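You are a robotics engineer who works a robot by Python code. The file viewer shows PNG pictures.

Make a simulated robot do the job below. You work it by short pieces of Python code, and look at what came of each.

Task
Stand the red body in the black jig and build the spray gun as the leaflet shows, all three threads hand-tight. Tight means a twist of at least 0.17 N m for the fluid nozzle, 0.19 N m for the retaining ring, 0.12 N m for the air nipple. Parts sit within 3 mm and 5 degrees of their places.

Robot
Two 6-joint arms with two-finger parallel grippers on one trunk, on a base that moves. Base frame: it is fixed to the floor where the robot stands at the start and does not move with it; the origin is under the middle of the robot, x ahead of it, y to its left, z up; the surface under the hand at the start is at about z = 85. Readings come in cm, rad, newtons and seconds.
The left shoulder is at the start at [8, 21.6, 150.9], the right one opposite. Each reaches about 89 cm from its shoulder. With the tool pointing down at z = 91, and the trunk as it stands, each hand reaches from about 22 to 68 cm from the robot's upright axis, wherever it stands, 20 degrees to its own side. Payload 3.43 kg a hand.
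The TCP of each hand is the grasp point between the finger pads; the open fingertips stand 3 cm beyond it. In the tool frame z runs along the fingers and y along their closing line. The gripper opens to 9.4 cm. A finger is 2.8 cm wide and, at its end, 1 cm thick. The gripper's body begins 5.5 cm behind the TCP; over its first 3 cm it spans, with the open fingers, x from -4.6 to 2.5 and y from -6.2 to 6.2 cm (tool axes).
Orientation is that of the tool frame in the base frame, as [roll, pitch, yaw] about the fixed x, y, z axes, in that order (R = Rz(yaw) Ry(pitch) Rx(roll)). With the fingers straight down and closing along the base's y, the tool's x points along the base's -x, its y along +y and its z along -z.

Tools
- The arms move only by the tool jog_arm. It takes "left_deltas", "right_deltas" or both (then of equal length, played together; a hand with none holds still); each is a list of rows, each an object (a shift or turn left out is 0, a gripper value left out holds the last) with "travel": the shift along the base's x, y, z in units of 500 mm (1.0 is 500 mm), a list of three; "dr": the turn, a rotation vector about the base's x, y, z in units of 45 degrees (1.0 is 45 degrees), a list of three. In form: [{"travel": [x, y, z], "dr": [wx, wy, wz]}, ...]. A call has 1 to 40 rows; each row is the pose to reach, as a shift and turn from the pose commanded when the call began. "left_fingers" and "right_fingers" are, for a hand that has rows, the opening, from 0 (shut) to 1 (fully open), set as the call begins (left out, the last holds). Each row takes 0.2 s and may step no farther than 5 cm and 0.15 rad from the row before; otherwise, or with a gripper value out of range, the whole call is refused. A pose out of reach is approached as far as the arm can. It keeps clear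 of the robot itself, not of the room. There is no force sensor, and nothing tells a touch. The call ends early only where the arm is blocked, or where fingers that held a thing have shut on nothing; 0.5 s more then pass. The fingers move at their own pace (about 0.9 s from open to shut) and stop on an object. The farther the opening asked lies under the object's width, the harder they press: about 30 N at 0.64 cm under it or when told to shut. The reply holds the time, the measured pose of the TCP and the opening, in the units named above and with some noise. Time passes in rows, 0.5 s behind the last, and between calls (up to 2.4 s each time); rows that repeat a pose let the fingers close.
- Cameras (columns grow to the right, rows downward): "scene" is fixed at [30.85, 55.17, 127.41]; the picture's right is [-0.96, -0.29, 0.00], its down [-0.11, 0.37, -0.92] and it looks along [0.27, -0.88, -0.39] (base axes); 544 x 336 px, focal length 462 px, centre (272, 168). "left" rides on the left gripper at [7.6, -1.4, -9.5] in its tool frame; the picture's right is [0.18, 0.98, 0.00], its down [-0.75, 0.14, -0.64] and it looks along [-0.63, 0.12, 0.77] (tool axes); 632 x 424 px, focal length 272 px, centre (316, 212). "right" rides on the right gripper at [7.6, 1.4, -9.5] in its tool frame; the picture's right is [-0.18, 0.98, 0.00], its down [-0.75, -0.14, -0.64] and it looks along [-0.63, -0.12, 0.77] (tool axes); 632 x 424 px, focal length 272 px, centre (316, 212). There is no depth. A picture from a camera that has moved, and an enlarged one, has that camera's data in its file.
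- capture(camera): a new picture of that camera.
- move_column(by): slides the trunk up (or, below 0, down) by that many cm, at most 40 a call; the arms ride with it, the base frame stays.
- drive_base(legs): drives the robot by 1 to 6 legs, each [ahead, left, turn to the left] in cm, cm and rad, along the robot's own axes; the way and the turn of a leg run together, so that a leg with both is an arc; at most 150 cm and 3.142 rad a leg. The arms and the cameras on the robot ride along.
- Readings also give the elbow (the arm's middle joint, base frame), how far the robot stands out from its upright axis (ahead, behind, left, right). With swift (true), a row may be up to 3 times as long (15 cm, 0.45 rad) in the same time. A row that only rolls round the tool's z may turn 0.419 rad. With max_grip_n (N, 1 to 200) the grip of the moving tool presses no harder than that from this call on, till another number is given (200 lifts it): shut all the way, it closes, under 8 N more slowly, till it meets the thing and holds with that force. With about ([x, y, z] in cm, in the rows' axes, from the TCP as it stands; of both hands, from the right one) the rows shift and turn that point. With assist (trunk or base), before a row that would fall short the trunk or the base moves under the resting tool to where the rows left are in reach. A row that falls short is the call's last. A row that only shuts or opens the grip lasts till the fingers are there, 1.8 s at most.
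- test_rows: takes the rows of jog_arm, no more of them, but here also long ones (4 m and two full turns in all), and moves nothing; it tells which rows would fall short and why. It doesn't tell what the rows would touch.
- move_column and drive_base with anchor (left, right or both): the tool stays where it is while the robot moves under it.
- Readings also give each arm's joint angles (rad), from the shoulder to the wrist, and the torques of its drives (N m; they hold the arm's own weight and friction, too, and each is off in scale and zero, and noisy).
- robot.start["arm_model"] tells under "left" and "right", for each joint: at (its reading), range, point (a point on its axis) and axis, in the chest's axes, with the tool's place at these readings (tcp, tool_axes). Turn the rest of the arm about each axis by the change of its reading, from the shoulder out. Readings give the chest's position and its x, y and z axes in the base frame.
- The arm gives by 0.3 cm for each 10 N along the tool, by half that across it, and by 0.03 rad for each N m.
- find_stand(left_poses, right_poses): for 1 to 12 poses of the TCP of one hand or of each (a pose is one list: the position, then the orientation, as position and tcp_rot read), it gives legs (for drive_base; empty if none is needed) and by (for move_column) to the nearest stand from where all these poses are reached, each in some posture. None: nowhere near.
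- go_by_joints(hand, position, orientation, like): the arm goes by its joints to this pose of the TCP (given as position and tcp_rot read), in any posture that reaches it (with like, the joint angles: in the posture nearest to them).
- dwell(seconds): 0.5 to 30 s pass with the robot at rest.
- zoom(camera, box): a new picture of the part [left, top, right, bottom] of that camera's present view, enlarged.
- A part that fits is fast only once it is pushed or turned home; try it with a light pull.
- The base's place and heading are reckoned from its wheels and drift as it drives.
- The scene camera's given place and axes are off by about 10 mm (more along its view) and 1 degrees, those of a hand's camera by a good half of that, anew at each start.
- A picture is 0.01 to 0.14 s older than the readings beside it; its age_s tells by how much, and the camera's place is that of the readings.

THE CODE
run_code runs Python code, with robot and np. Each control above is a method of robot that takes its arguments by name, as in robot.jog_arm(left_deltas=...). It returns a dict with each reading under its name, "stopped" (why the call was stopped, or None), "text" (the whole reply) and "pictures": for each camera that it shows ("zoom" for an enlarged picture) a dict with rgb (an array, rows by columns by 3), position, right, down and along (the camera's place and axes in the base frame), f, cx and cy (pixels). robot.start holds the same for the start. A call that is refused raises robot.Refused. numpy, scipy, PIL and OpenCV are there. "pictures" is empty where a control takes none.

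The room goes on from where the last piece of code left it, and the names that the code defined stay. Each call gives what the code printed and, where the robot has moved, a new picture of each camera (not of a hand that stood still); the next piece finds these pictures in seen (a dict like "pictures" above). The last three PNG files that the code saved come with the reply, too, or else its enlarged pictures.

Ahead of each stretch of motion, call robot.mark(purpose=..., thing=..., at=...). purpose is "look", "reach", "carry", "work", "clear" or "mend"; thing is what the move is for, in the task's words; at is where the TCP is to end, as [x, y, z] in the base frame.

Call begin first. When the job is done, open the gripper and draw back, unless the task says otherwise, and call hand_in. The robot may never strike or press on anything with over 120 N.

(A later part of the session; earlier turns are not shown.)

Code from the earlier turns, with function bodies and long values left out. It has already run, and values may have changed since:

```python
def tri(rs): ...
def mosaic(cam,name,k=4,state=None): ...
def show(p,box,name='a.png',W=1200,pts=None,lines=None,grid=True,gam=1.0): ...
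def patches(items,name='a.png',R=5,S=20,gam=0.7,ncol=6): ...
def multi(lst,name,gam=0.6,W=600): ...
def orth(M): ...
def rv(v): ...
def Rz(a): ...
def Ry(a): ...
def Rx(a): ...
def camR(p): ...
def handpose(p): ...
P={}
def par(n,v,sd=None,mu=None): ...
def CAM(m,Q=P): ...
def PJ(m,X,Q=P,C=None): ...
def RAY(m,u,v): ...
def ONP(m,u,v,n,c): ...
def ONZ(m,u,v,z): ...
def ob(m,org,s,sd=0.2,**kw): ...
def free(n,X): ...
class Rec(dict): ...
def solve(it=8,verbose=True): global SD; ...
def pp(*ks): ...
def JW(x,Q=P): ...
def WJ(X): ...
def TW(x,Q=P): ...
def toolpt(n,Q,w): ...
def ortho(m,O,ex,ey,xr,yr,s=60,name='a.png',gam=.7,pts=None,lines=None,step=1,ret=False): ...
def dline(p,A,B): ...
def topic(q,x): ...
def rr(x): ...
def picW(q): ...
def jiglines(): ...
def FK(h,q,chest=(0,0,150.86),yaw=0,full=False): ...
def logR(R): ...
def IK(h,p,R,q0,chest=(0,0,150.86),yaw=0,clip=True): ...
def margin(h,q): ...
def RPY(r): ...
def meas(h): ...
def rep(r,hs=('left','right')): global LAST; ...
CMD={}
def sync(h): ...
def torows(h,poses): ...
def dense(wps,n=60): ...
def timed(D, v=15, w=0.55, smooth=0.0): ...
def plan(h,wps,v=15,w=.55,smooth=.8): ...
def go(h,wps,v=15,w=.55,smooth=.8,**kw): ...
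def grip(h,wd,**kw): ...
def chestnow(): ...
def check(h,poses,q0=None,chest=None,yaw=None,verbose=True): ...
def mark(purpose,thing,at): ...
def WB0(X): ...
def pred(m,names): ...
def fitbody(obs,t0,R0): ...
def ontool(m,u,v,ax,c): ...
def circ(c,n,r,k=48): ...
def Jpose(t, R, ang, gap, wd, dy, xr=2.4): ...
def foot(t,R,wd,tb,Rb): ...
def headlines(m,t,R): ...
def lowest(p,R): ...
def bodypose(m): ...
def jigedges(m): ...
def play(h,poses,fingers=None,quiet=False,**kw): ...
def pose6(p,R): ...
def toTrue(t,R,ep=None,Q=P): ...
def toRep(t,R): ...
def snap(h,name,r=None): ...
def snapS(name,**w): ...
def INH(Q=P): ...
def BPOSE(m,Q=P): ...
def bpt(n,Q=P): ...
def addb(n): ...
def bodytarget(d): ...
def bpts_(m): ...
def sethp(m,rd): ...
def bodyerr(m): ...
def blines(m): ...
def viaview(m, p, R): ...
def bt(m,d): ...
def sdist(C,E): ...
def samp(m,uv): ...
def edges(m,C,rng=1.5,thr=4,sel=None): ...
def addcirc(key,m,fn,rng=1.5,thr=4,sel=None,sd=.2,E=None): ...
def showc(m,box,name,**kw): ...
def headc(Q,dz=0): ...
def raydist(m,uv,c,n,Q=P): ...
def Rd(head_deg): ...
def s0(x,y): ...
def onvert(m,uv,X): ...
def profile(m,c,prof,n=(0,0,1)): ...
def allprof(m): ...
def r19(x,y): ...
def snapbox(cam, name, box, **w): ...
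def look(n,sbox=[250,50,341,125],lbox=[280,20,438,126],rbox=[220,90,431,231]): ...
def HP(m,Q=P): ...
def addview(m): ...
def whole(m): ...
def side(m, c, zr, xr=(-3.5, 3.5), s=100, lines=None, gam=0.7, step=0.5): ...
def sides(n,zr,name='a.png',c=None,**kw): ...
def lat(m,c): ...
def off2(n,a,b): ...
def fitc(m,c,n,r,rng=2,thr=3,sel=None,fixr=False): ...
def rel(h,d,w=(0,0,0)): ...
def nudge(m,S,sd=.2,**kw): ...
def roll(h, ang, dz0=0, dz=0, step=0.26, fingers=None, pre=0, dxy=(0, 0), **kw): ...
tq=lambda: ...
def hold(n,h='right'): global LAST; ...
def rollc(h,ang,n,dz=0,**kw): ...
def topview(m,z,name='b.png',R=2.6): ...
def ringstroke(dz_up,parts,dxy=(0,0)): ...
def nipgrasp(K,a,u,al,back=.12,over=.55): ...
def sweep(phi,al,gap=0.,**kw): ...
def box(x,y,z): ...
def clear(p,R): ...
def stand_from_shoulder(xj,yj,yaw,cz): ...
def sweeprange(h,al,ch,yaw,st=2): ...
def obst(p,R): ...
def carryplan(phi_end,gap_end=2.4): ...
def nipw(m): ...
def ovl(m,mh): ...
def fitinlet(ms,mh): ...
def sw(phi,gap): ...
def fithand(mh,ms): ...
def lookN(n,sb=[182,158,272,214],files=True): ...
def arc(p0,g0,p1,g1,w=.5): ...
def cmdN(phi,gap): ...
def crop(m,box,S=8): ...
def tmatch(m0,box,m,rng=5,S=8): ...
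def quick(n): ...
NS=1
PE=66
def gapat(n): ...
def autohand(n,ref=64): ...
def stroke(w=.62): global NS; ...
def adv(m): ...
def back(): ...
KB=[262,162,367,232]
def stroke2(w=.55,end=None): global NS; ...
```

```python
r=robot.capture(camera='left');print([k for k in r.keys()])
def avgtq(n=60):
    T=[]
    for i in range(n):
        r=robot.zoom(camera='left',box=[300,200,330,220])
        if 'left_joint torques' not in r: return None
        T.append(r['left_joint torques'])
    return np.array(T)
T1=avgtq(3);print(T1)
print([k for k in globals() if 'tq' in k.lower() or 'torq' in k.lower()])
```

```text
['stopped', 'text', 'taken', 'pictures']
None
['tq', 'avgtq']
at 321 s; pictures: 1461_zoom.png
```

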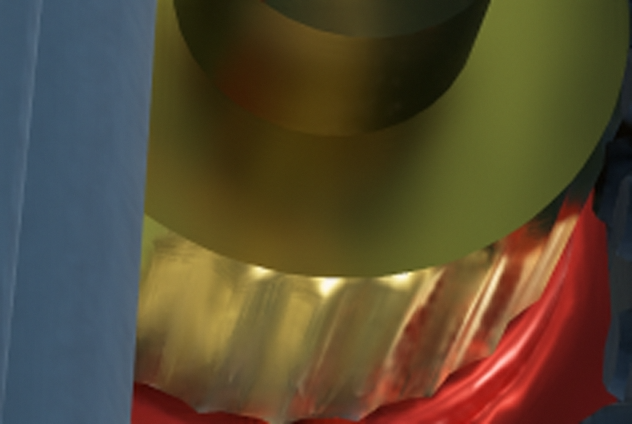

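```python
c,R=CMD['left']
p1=c-6*R[:,2]+[0,0,.8]
for end,ph in (([44,-11,103],50),([43,-12,104],40),([46,-10,103],50)):
    R2=cmdN(ph,0)[1]
    A=[CMD['left']]+plan('left',[(p1,R),(np.array(end,float),R2)],v=12,w=.5,smooth=.5)
    check('left',A);print(robot.test_rows(left_deltas=torows('left',A))['text'][:300],[round(clear(*toTrue(*a)),1) for a in A],PJ('S0',toTrue(*A[-1])[0]+3*R2[:,2]))
```

```text
rows 12 max err 0.0 min margin 0.11 max step 0.12 end [ 0.587 -0.369  0.     2.191  1.013 -1.417 -2.194]
left hand would fall short: row 9, 10, 11, 12 (row 9: the arm would meet the robot's body; short by 1.9 cm and 0.052 rad; the last pose is in reach with the trunk moved by -10.0 cm; with assist the robot looks for a place from which the rows are in reach) [np.float64(0.9), np.float64(1.1), np.float64(1.6), np.float64(2.3), np.float64(3.5), np.float64(5.0), np.float64(6.8), np.float64(8.7), np.float64(10.5), np.float64(12.2), np.float64(13.3), np.float64(13.7)] [312.859 149.809]
rows 13 max err 0.0 min margin 0.11 max step 0.15 end [ 0.519 -0.318  0.     2.257  0.903 -1.569 -1.98 ]
every row is in reach [np.float64(0.9), np.float64(1.1), np.float64(1.5), np.float64(2.2), np.float64(3.3), np.float64(4.8), np.float64(6.7), np.float64(8.5), np.float64(10.4), np.float64(12.3), np.float64(14.1), np.float64(15.2), np.float64(15.5)] [322.283 145.007]
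rows 12 max err 0.0 min margin 0.11 max step 0.13 end [ 0.609 -0.305  0.     2.144  1.018 -1.444 -2.191]
left hand would fall short: row 10, 11, 12 (row 10: the arm would meet the robot's body; short by 0.9 cm and 0.017 rad; the last pose is in reach with the trunk moved by -5.0 cm; with assist the robot looks for a place from which the rows are in reach) [np.float64(0.9), np.float64(1.1), np.float64(1.5), np.float64(2.2), np.float64(3.2), np.float64(4.7), np.float64(6.6), np.float64(8.5), np.float64(10.5), np.float64(12.3), np.float64(13.3), np.float64(13.7)] [299.557 150.395]
at 321 s; pictures: scene
```

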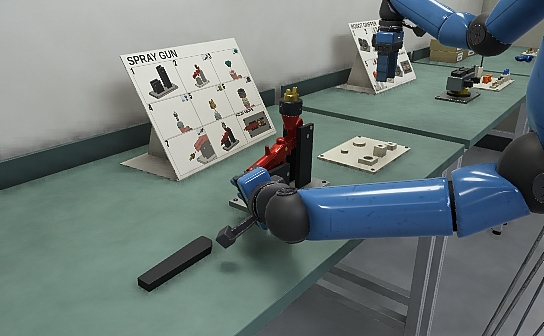

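```python
for end,ph in (([41,-14,105],30),([43,-12,104],40)):
    R2=cmdN(ph,0)[1]
    A=[CMD['left']]+plan('left',[(p1,R),(np.array(end,float),R2)],v=12,w=.5,smooth=.5)
    if 'every row is in reach' in robot.test_rows(left_deltas=torows('left',A))['text']: break
print(end,[round(obst(*toTrue(*a)),1) for a in A])
mark('clear','air nipple',A[-1][0])
play('left',A,fingers=4.5)
snap('left','L70');snapS('S70',L='L70')
snapbox('scene','S70n',[205,158,295,214]);snapbox('scene','S70h',[245,80,335,136])
show('S70n',[228,164,268,200],'a.png',gam=.7,grid=False)
multi([('S55',[235,80,325,200]),('S70',[235,80,325,200])],'b.png')
for bx in ([262,143,272,153],[283,144,290,153]): print(tmatch('S59',bx,'S70'),tmatch('S18',bx,'S70'))
print(tmatch('S55',[281,86,300,102],'S70'))
```

```text
[41, -14, 105] [np.float64(0.0), np.float64(0.0), np.float64(0.0), np.float64(0.6), np.float64(2.4), np.float64(3.4), np.float64(4.0), np.float64(5.0), np.float64(6.0), np.float64(7.5), np.float64(9.3), np.float64(11.0), np.float64(12.1), np.float64(12.5)]
t 324.4 stopped: None chest [-2.07, -17.5, 143.41]
  left [40.91, -14.05, 105.29] [2.506, 0.605, 0.947] w 4.45 q [0.412, -0.278, 0.0, 2.327, 0.826, -1.714, -1.766] tq [1.32, 4.06, -0.3, 5.53, 0.91, 0.32, 0.0]
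  TEXT ["left joints allow a turn about the tool's z of: [1.222, -4.712]"]
a.png origin (228, 164) scale 27.778
t.png origin (235, 80) scale 6.667
t.png origin (235, 80) scale 6.667
(array([0.5  , 0.125]), 0.96) (array([0.125, 0.   ]), 0.97)
(array([0.   , 0.125]), 0.9) (array([-0.125,  0.   ]), 0.89)
(array([1.375, 0.375]), 0.85)
at 324 s; pictures: scene, left, a.png, b.png
```

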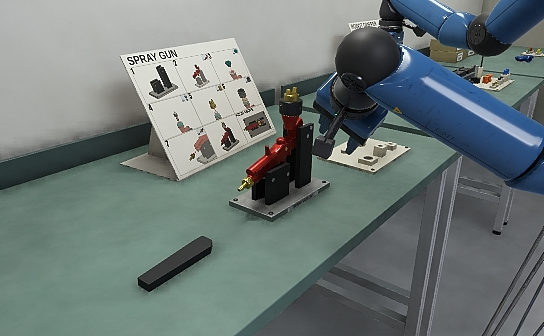

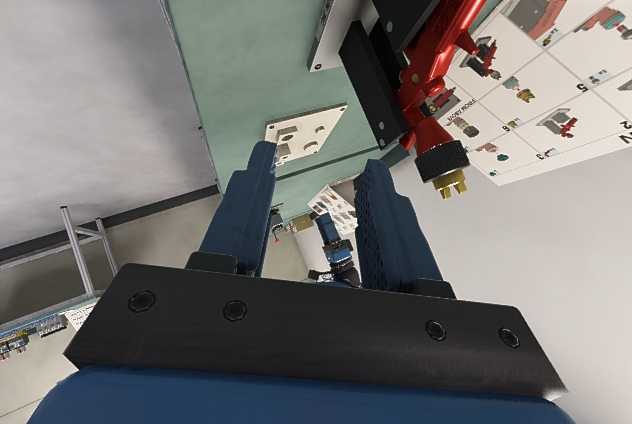

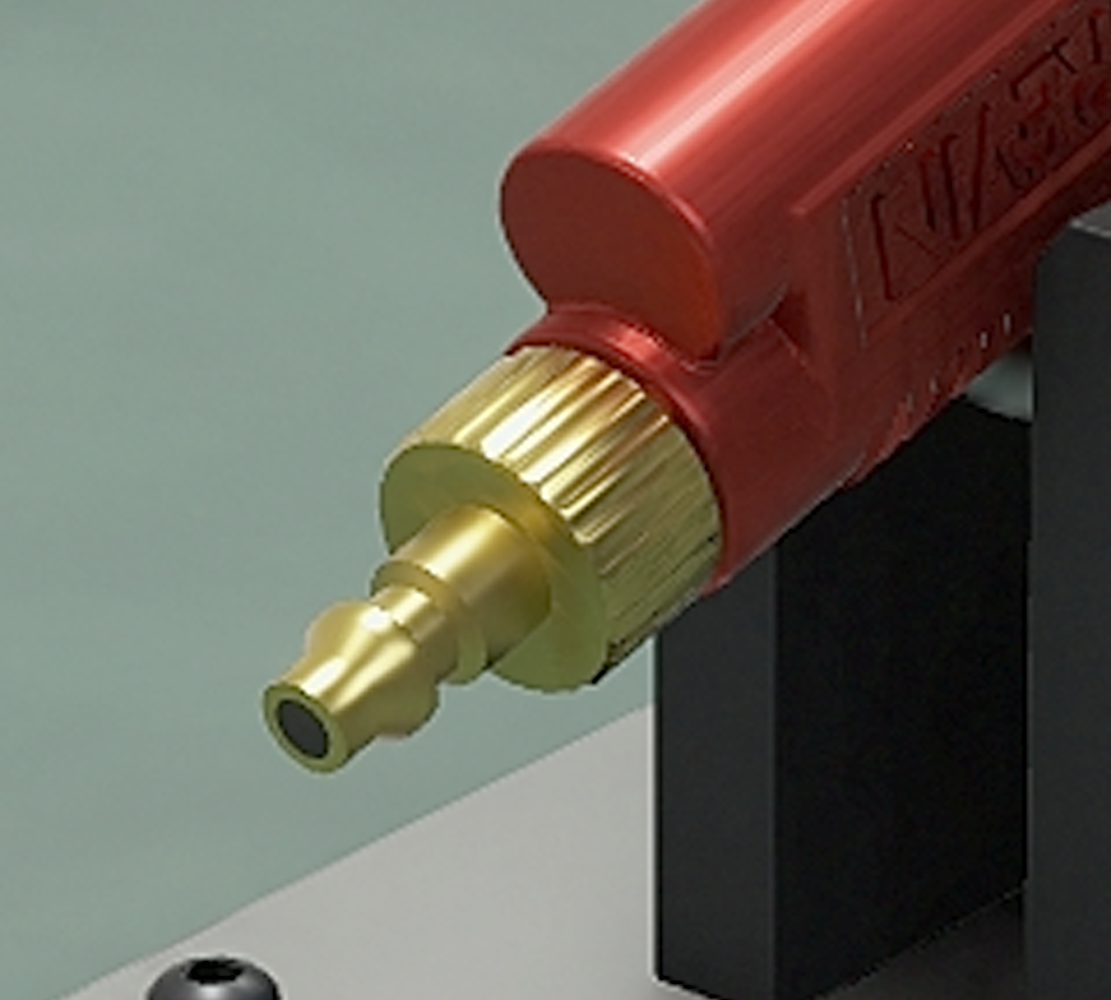

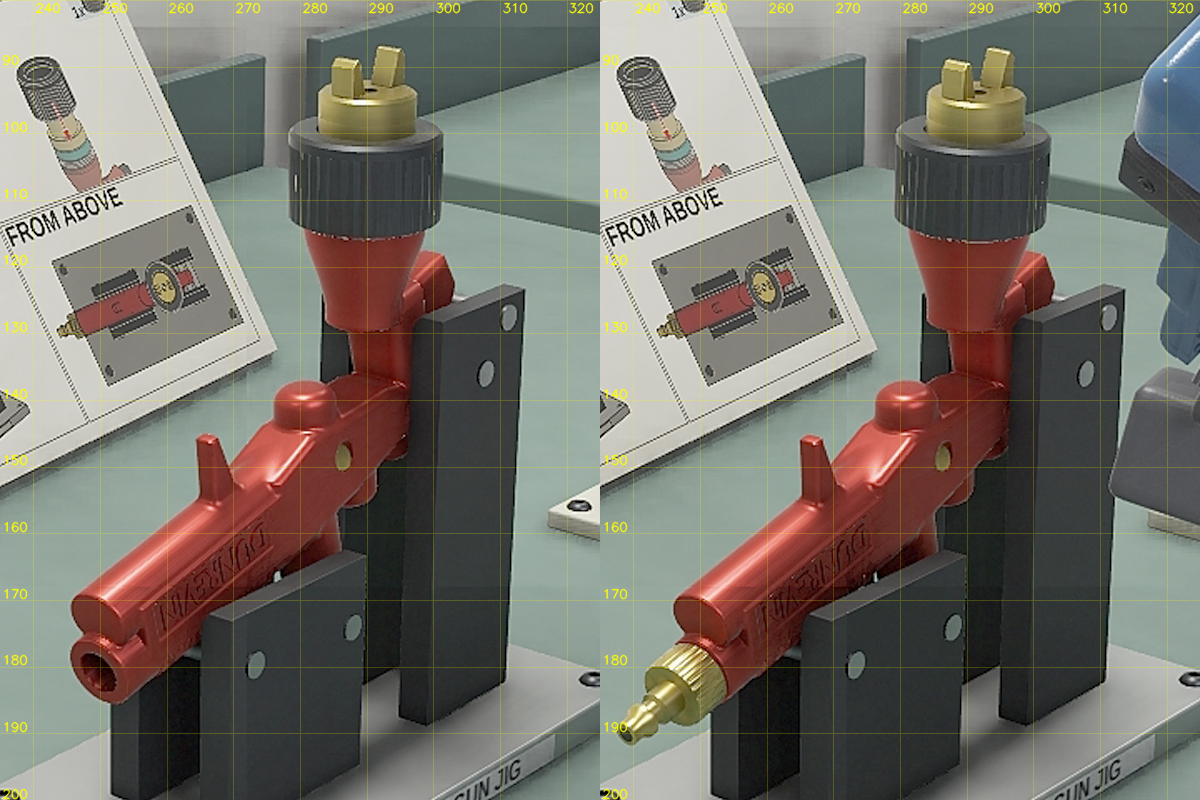

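```python
pp('head','seat')
hx=P['head']
print(WJ([hx[0],hx[1],100]))
multi([('S18',[270,80,310,150]),('S55',[270,80,310,150]),('S70',[270,80,310,150])],'a.png',W=480)
show('L70',[330,0,500,215],'b.png',lines=jigedges('L70'),gam=.7)
patches(pred('L70',['pin3n','pin4n','tn0to','tn1to','jspm','tn0bo','b_hole','b_tip'])+pred('S70',['Lg1','Lg2','Lg3','Lg4']),'c.png',R=5,S=20,ncol=6)
```

```text
head [ 2.184 17.164  1.167  1.84 ] +- [ 0.062  0.059  0.034 50.   ]
seat [-0.219  0.006  0.086 -0.002  0.009  0.002] +- [0.052 0.029 0.054 0.006 0.005 0.005]
[-23.846 -64.965  13.748]
t.png origin (270, 80) scale 12.0
t.png origin (270, 80) scale 12.0
t.png origin (270, 80) scale 12.0
b.png origin (330, 0) scale 4.651
at 324 s; pictures: a.png, b.png, c.png
```

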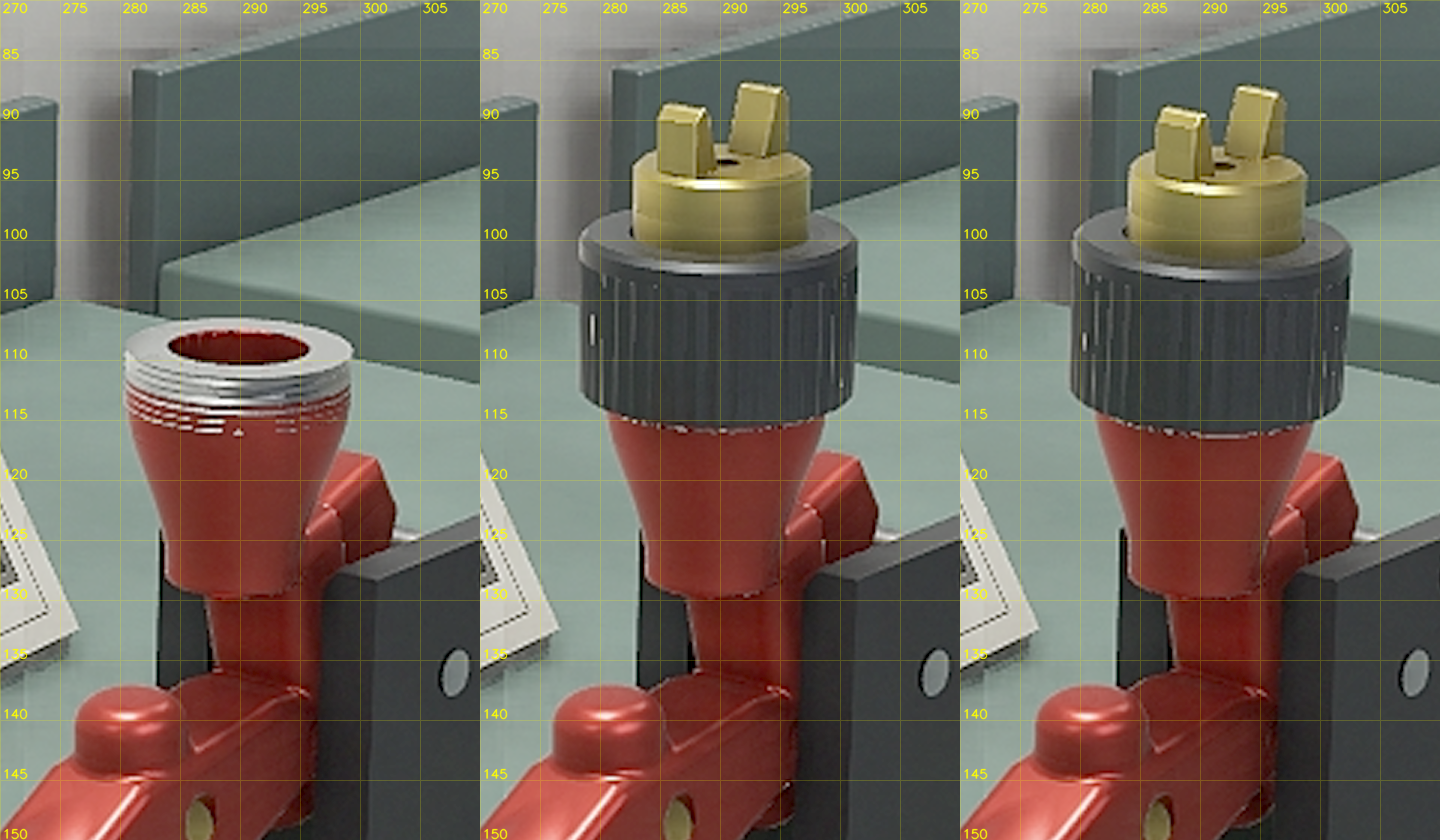

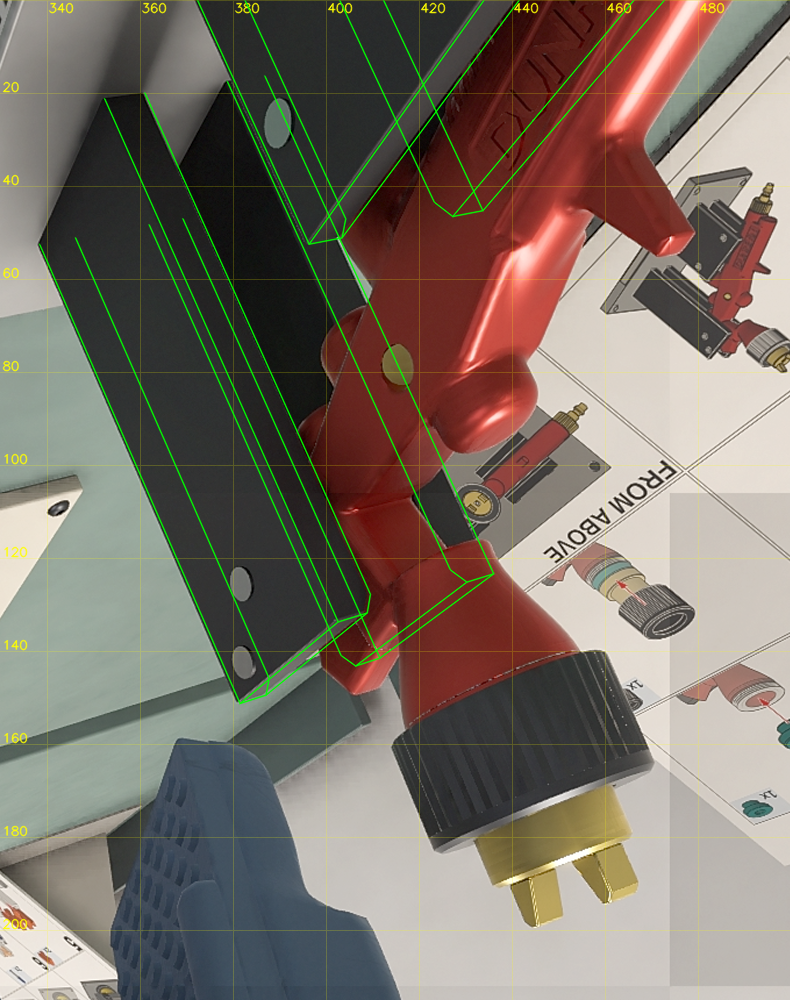

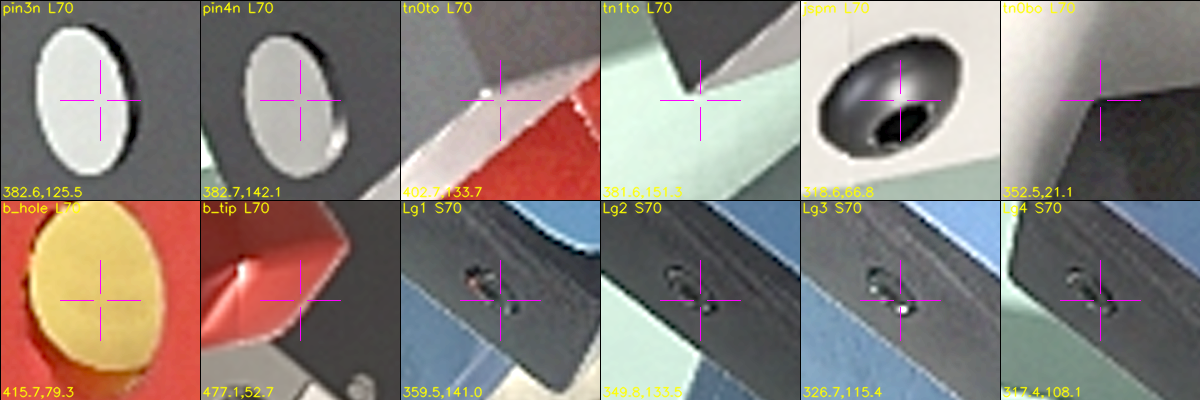

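```python
nudge('L70',20,sd=.3,pin3n=(-14,1),pin4n=(-8,5),tn1to=(-9,-4),tn0bo=(-8,-1))
nudge('S70',20,sd=.2,Lg1=(-9,-9),Lg2=(-9,-9),Lg3=(-9,-9),Lg4=(-9,-9))
fithand('L70','S70')
# shifts against the picture taken after the ring was tightened and the one taken after seating
for nm,bx in (('horns',[283,85.5,297,95]),('ring',[276.5,102,303,113]),('cone',[280,117,293,124]),('knob',[275,136,286,145]),('spur',[262,143,272,153]),('hole',[284,145,289.5,152]),('handle end',[244.5,166,256,174])):
    print(nm,'vs S55',tmatch('S55',bx,'S70',3,16),'vs S18',tmatch('S18',bx,'S70',3,16))
# horn tips from both cameras
h1=tri([RAY('S70',270+(1181-960)/12,80+110/12),RAY('L70',330+545/4.651,921/4.651)])
h2=tri([RAY('S70',270+(1258-960)/12,80+90/12),RAY('L70',330+620/4.651,899/4.651)])
h1b=tri([RAY('S70',270+(1181-960)/12,80+110/12),RAY('L70',330+620/4.651,899/4.651)])
h2b=tri([RAY('S70',270+(1258-960)/12,80+90/12),RAY('L70',330+545/4.651,921/4.651)])
for h in(h1,h2,h1b,h2b): print(WJ(h[0]),h[1])
d=WJ(h2b[0])-WJ(h1b[0]);print('mid',(WJ(h2b[0])+WJ(h1b[0]))/2,'dir',np.rad2deg(np.arctan2(d[1],d[0])))
show('L70',[425,165,470,205],'a.png',gam=.7);show('S70h',[280,84,302,102],'b.png',gam=.7)
```

```text
L70 h [ 0.065 -0.011  0.046  0.001  0.001 -0.   ] rms 0.42 shoulder [  7.676 -10.985 -16.993] axis [ 1.     0.002 -0.001]
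horns vs S55 (array([1.438, 0.312]), 0.86) vs S18 (array([-3., -3.]), 0.18)
ring vs S55 (array([1.   , 0.438]), 0.93) vs S18 (array([-3.   , -0.625]), 0.17)
cone vs S55 (array([ 0.5  , -0.125]), 1.0) vs S18 (array([0.5, 0. ]), 1.0)
knob vs S55 (array([0.062, 0.125]), 0.96) vs S18 (array([0., 0.]), 0.97)
spur vs S55 (array([0.5  , 0.125]), 0.96) vs S18 (array([0.062, 0.   ]), 0.97)
hole vs S55 (array([-0.062,  0.062]), 0.92) vs S18 (array([-0.188,  0.   ]), 0.92)
handle end vs S55 (array([0.375, 0.125]), 0.98) vs S18 (array([-0.188, -0.062]), 0.99)
[ 3.535  0.874 21.126] [0.6690875554432854, 0.6690875554432835]
[ 0.524 -1.467 21.693] [0.5728798976010719, 0.5728798976010672]
[ 1.141 -0.131 21.414] [0.031640353066555, 0.0316403530665604]
[ 3.369 -0.078 21.361] [0.023158199085419266, 0.023158199085402623]
mid [ 2.255 -0.105 21.388] dir 1.3775188454273941
a.png origin (425, 165) scale 25.0
b.png origin (280, 84) scale 54.545
at 324 s; pictures: a.png, b.png
```

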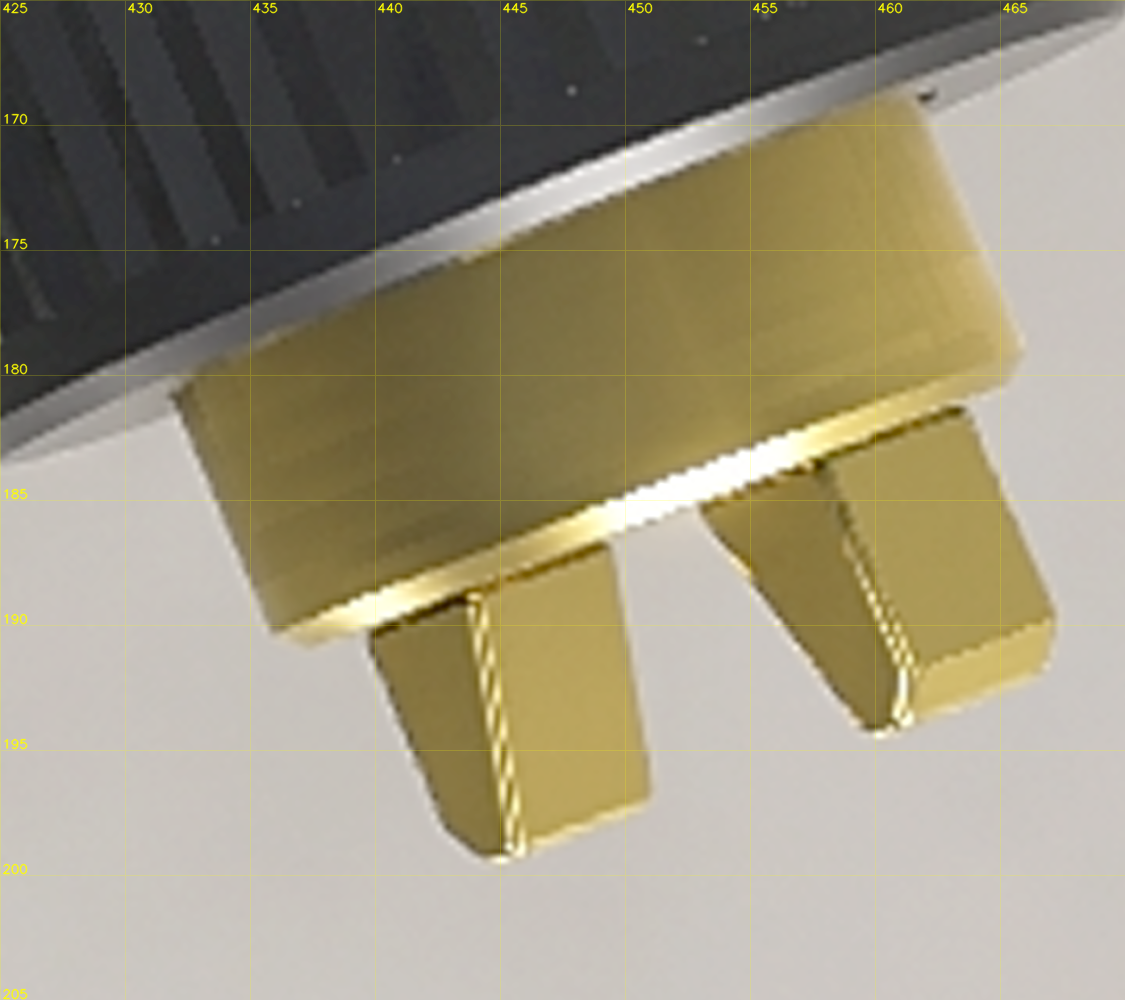

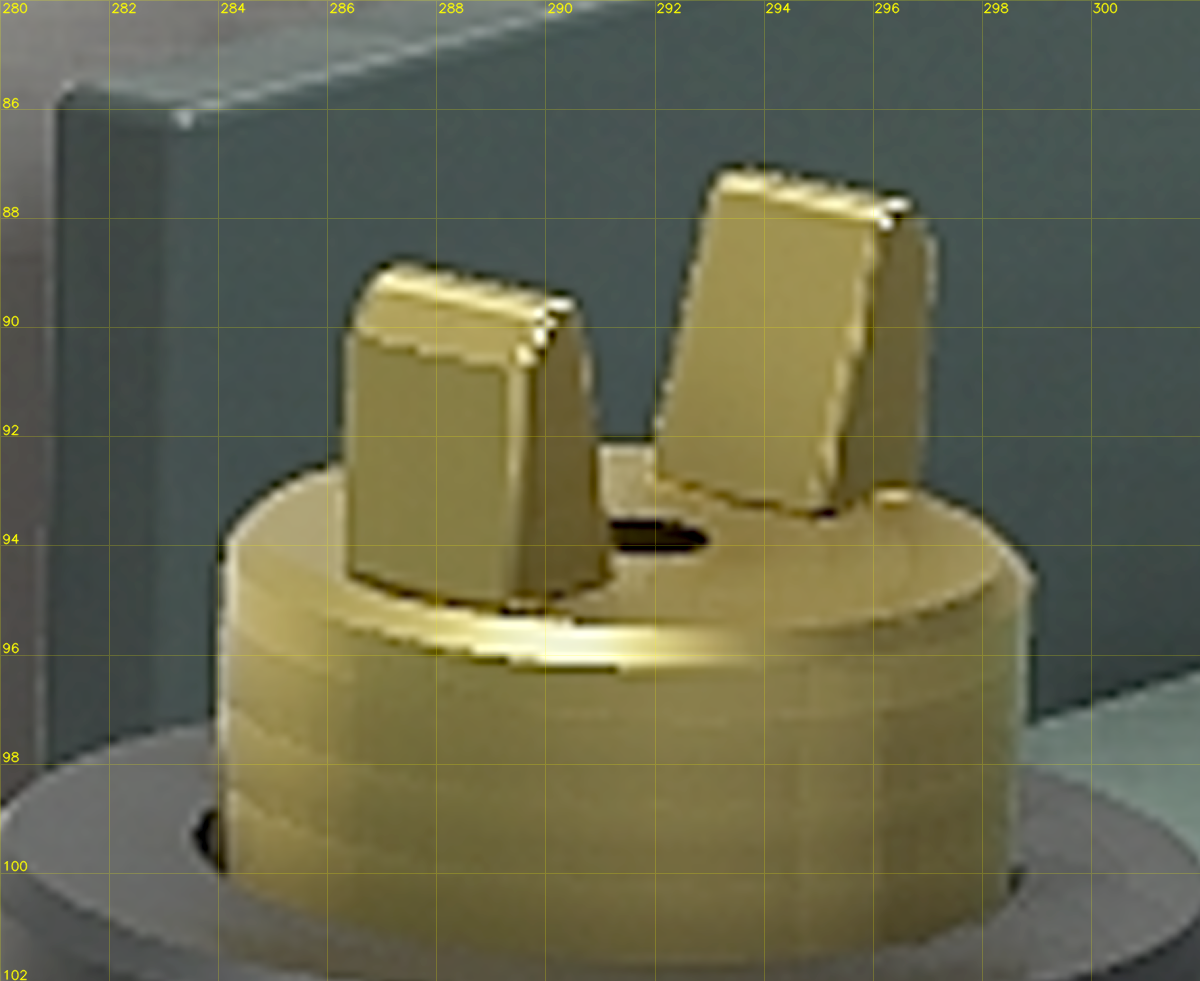

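```python
H=[tri([RAY('S70h',*a),RAY('L70',*b)]) for a,b in(((288.7,89.25),(463.4,193.0)),((294.85,87.4),(447.8,198.2)))]
X=[WJ(h[0]) for h in H];print(X,[h[1] for h in H]);d=X[1]-X[0];print('mid',(X[0]+X[1])/2,'dir',np.rad2deg(np.arctan2(d[1],d[0])))
multi([('S0',[100,20,440,320]),('S70',[100,20,440,320])],'a.png',gam=.85,W=760)
```

```text
[array([ 1.073, -0.214, 21.404]), array([ 3.248, -0.147, 21.404])] [[0.001201200754518936, 0.001201200754506853], [0.00596198570308916, 0.005961985703077532]]
mid [ 2.16  -0.181 21.404] dir 1.7740416415496576
t.png origin (100, 20) scale 2.235
t.png origin (100, 20) scale 2.235
at 324 s; pictures: a.png
```

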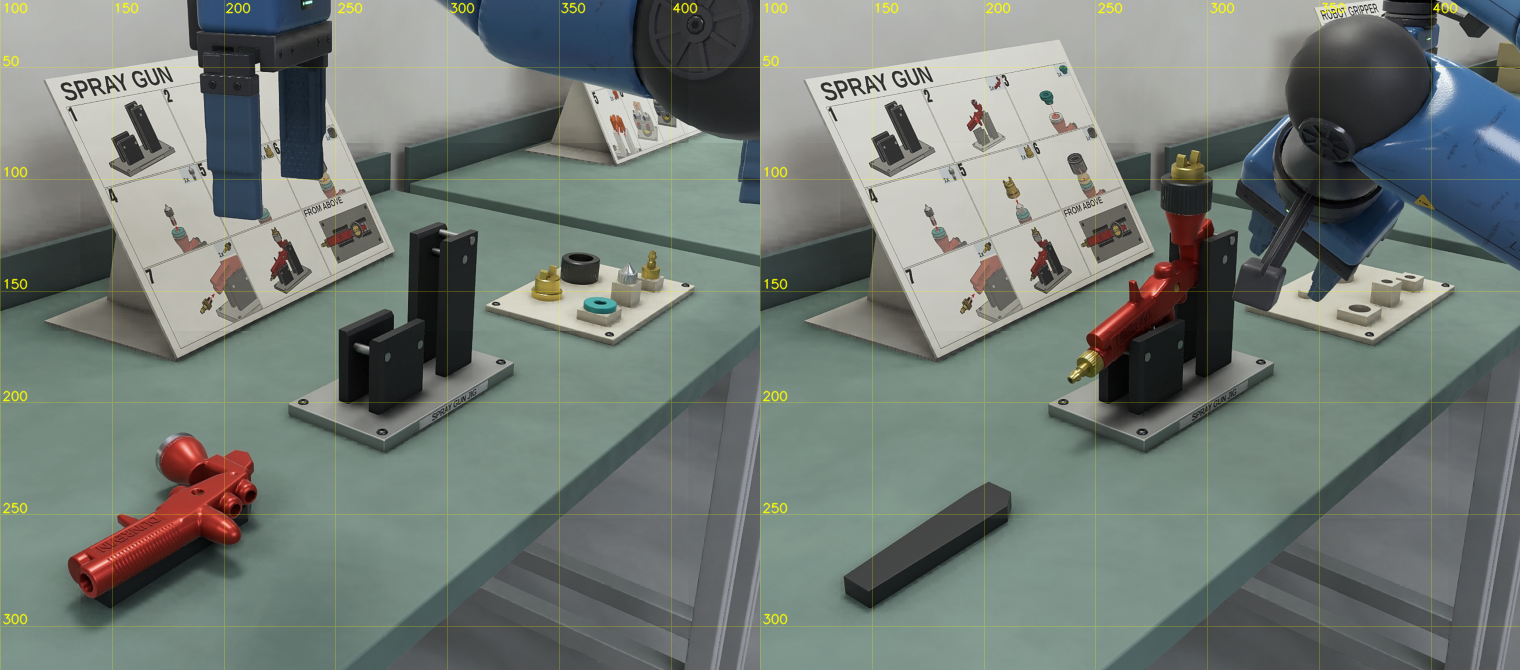

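Request:
hand_in()

```text
Handed in.
```

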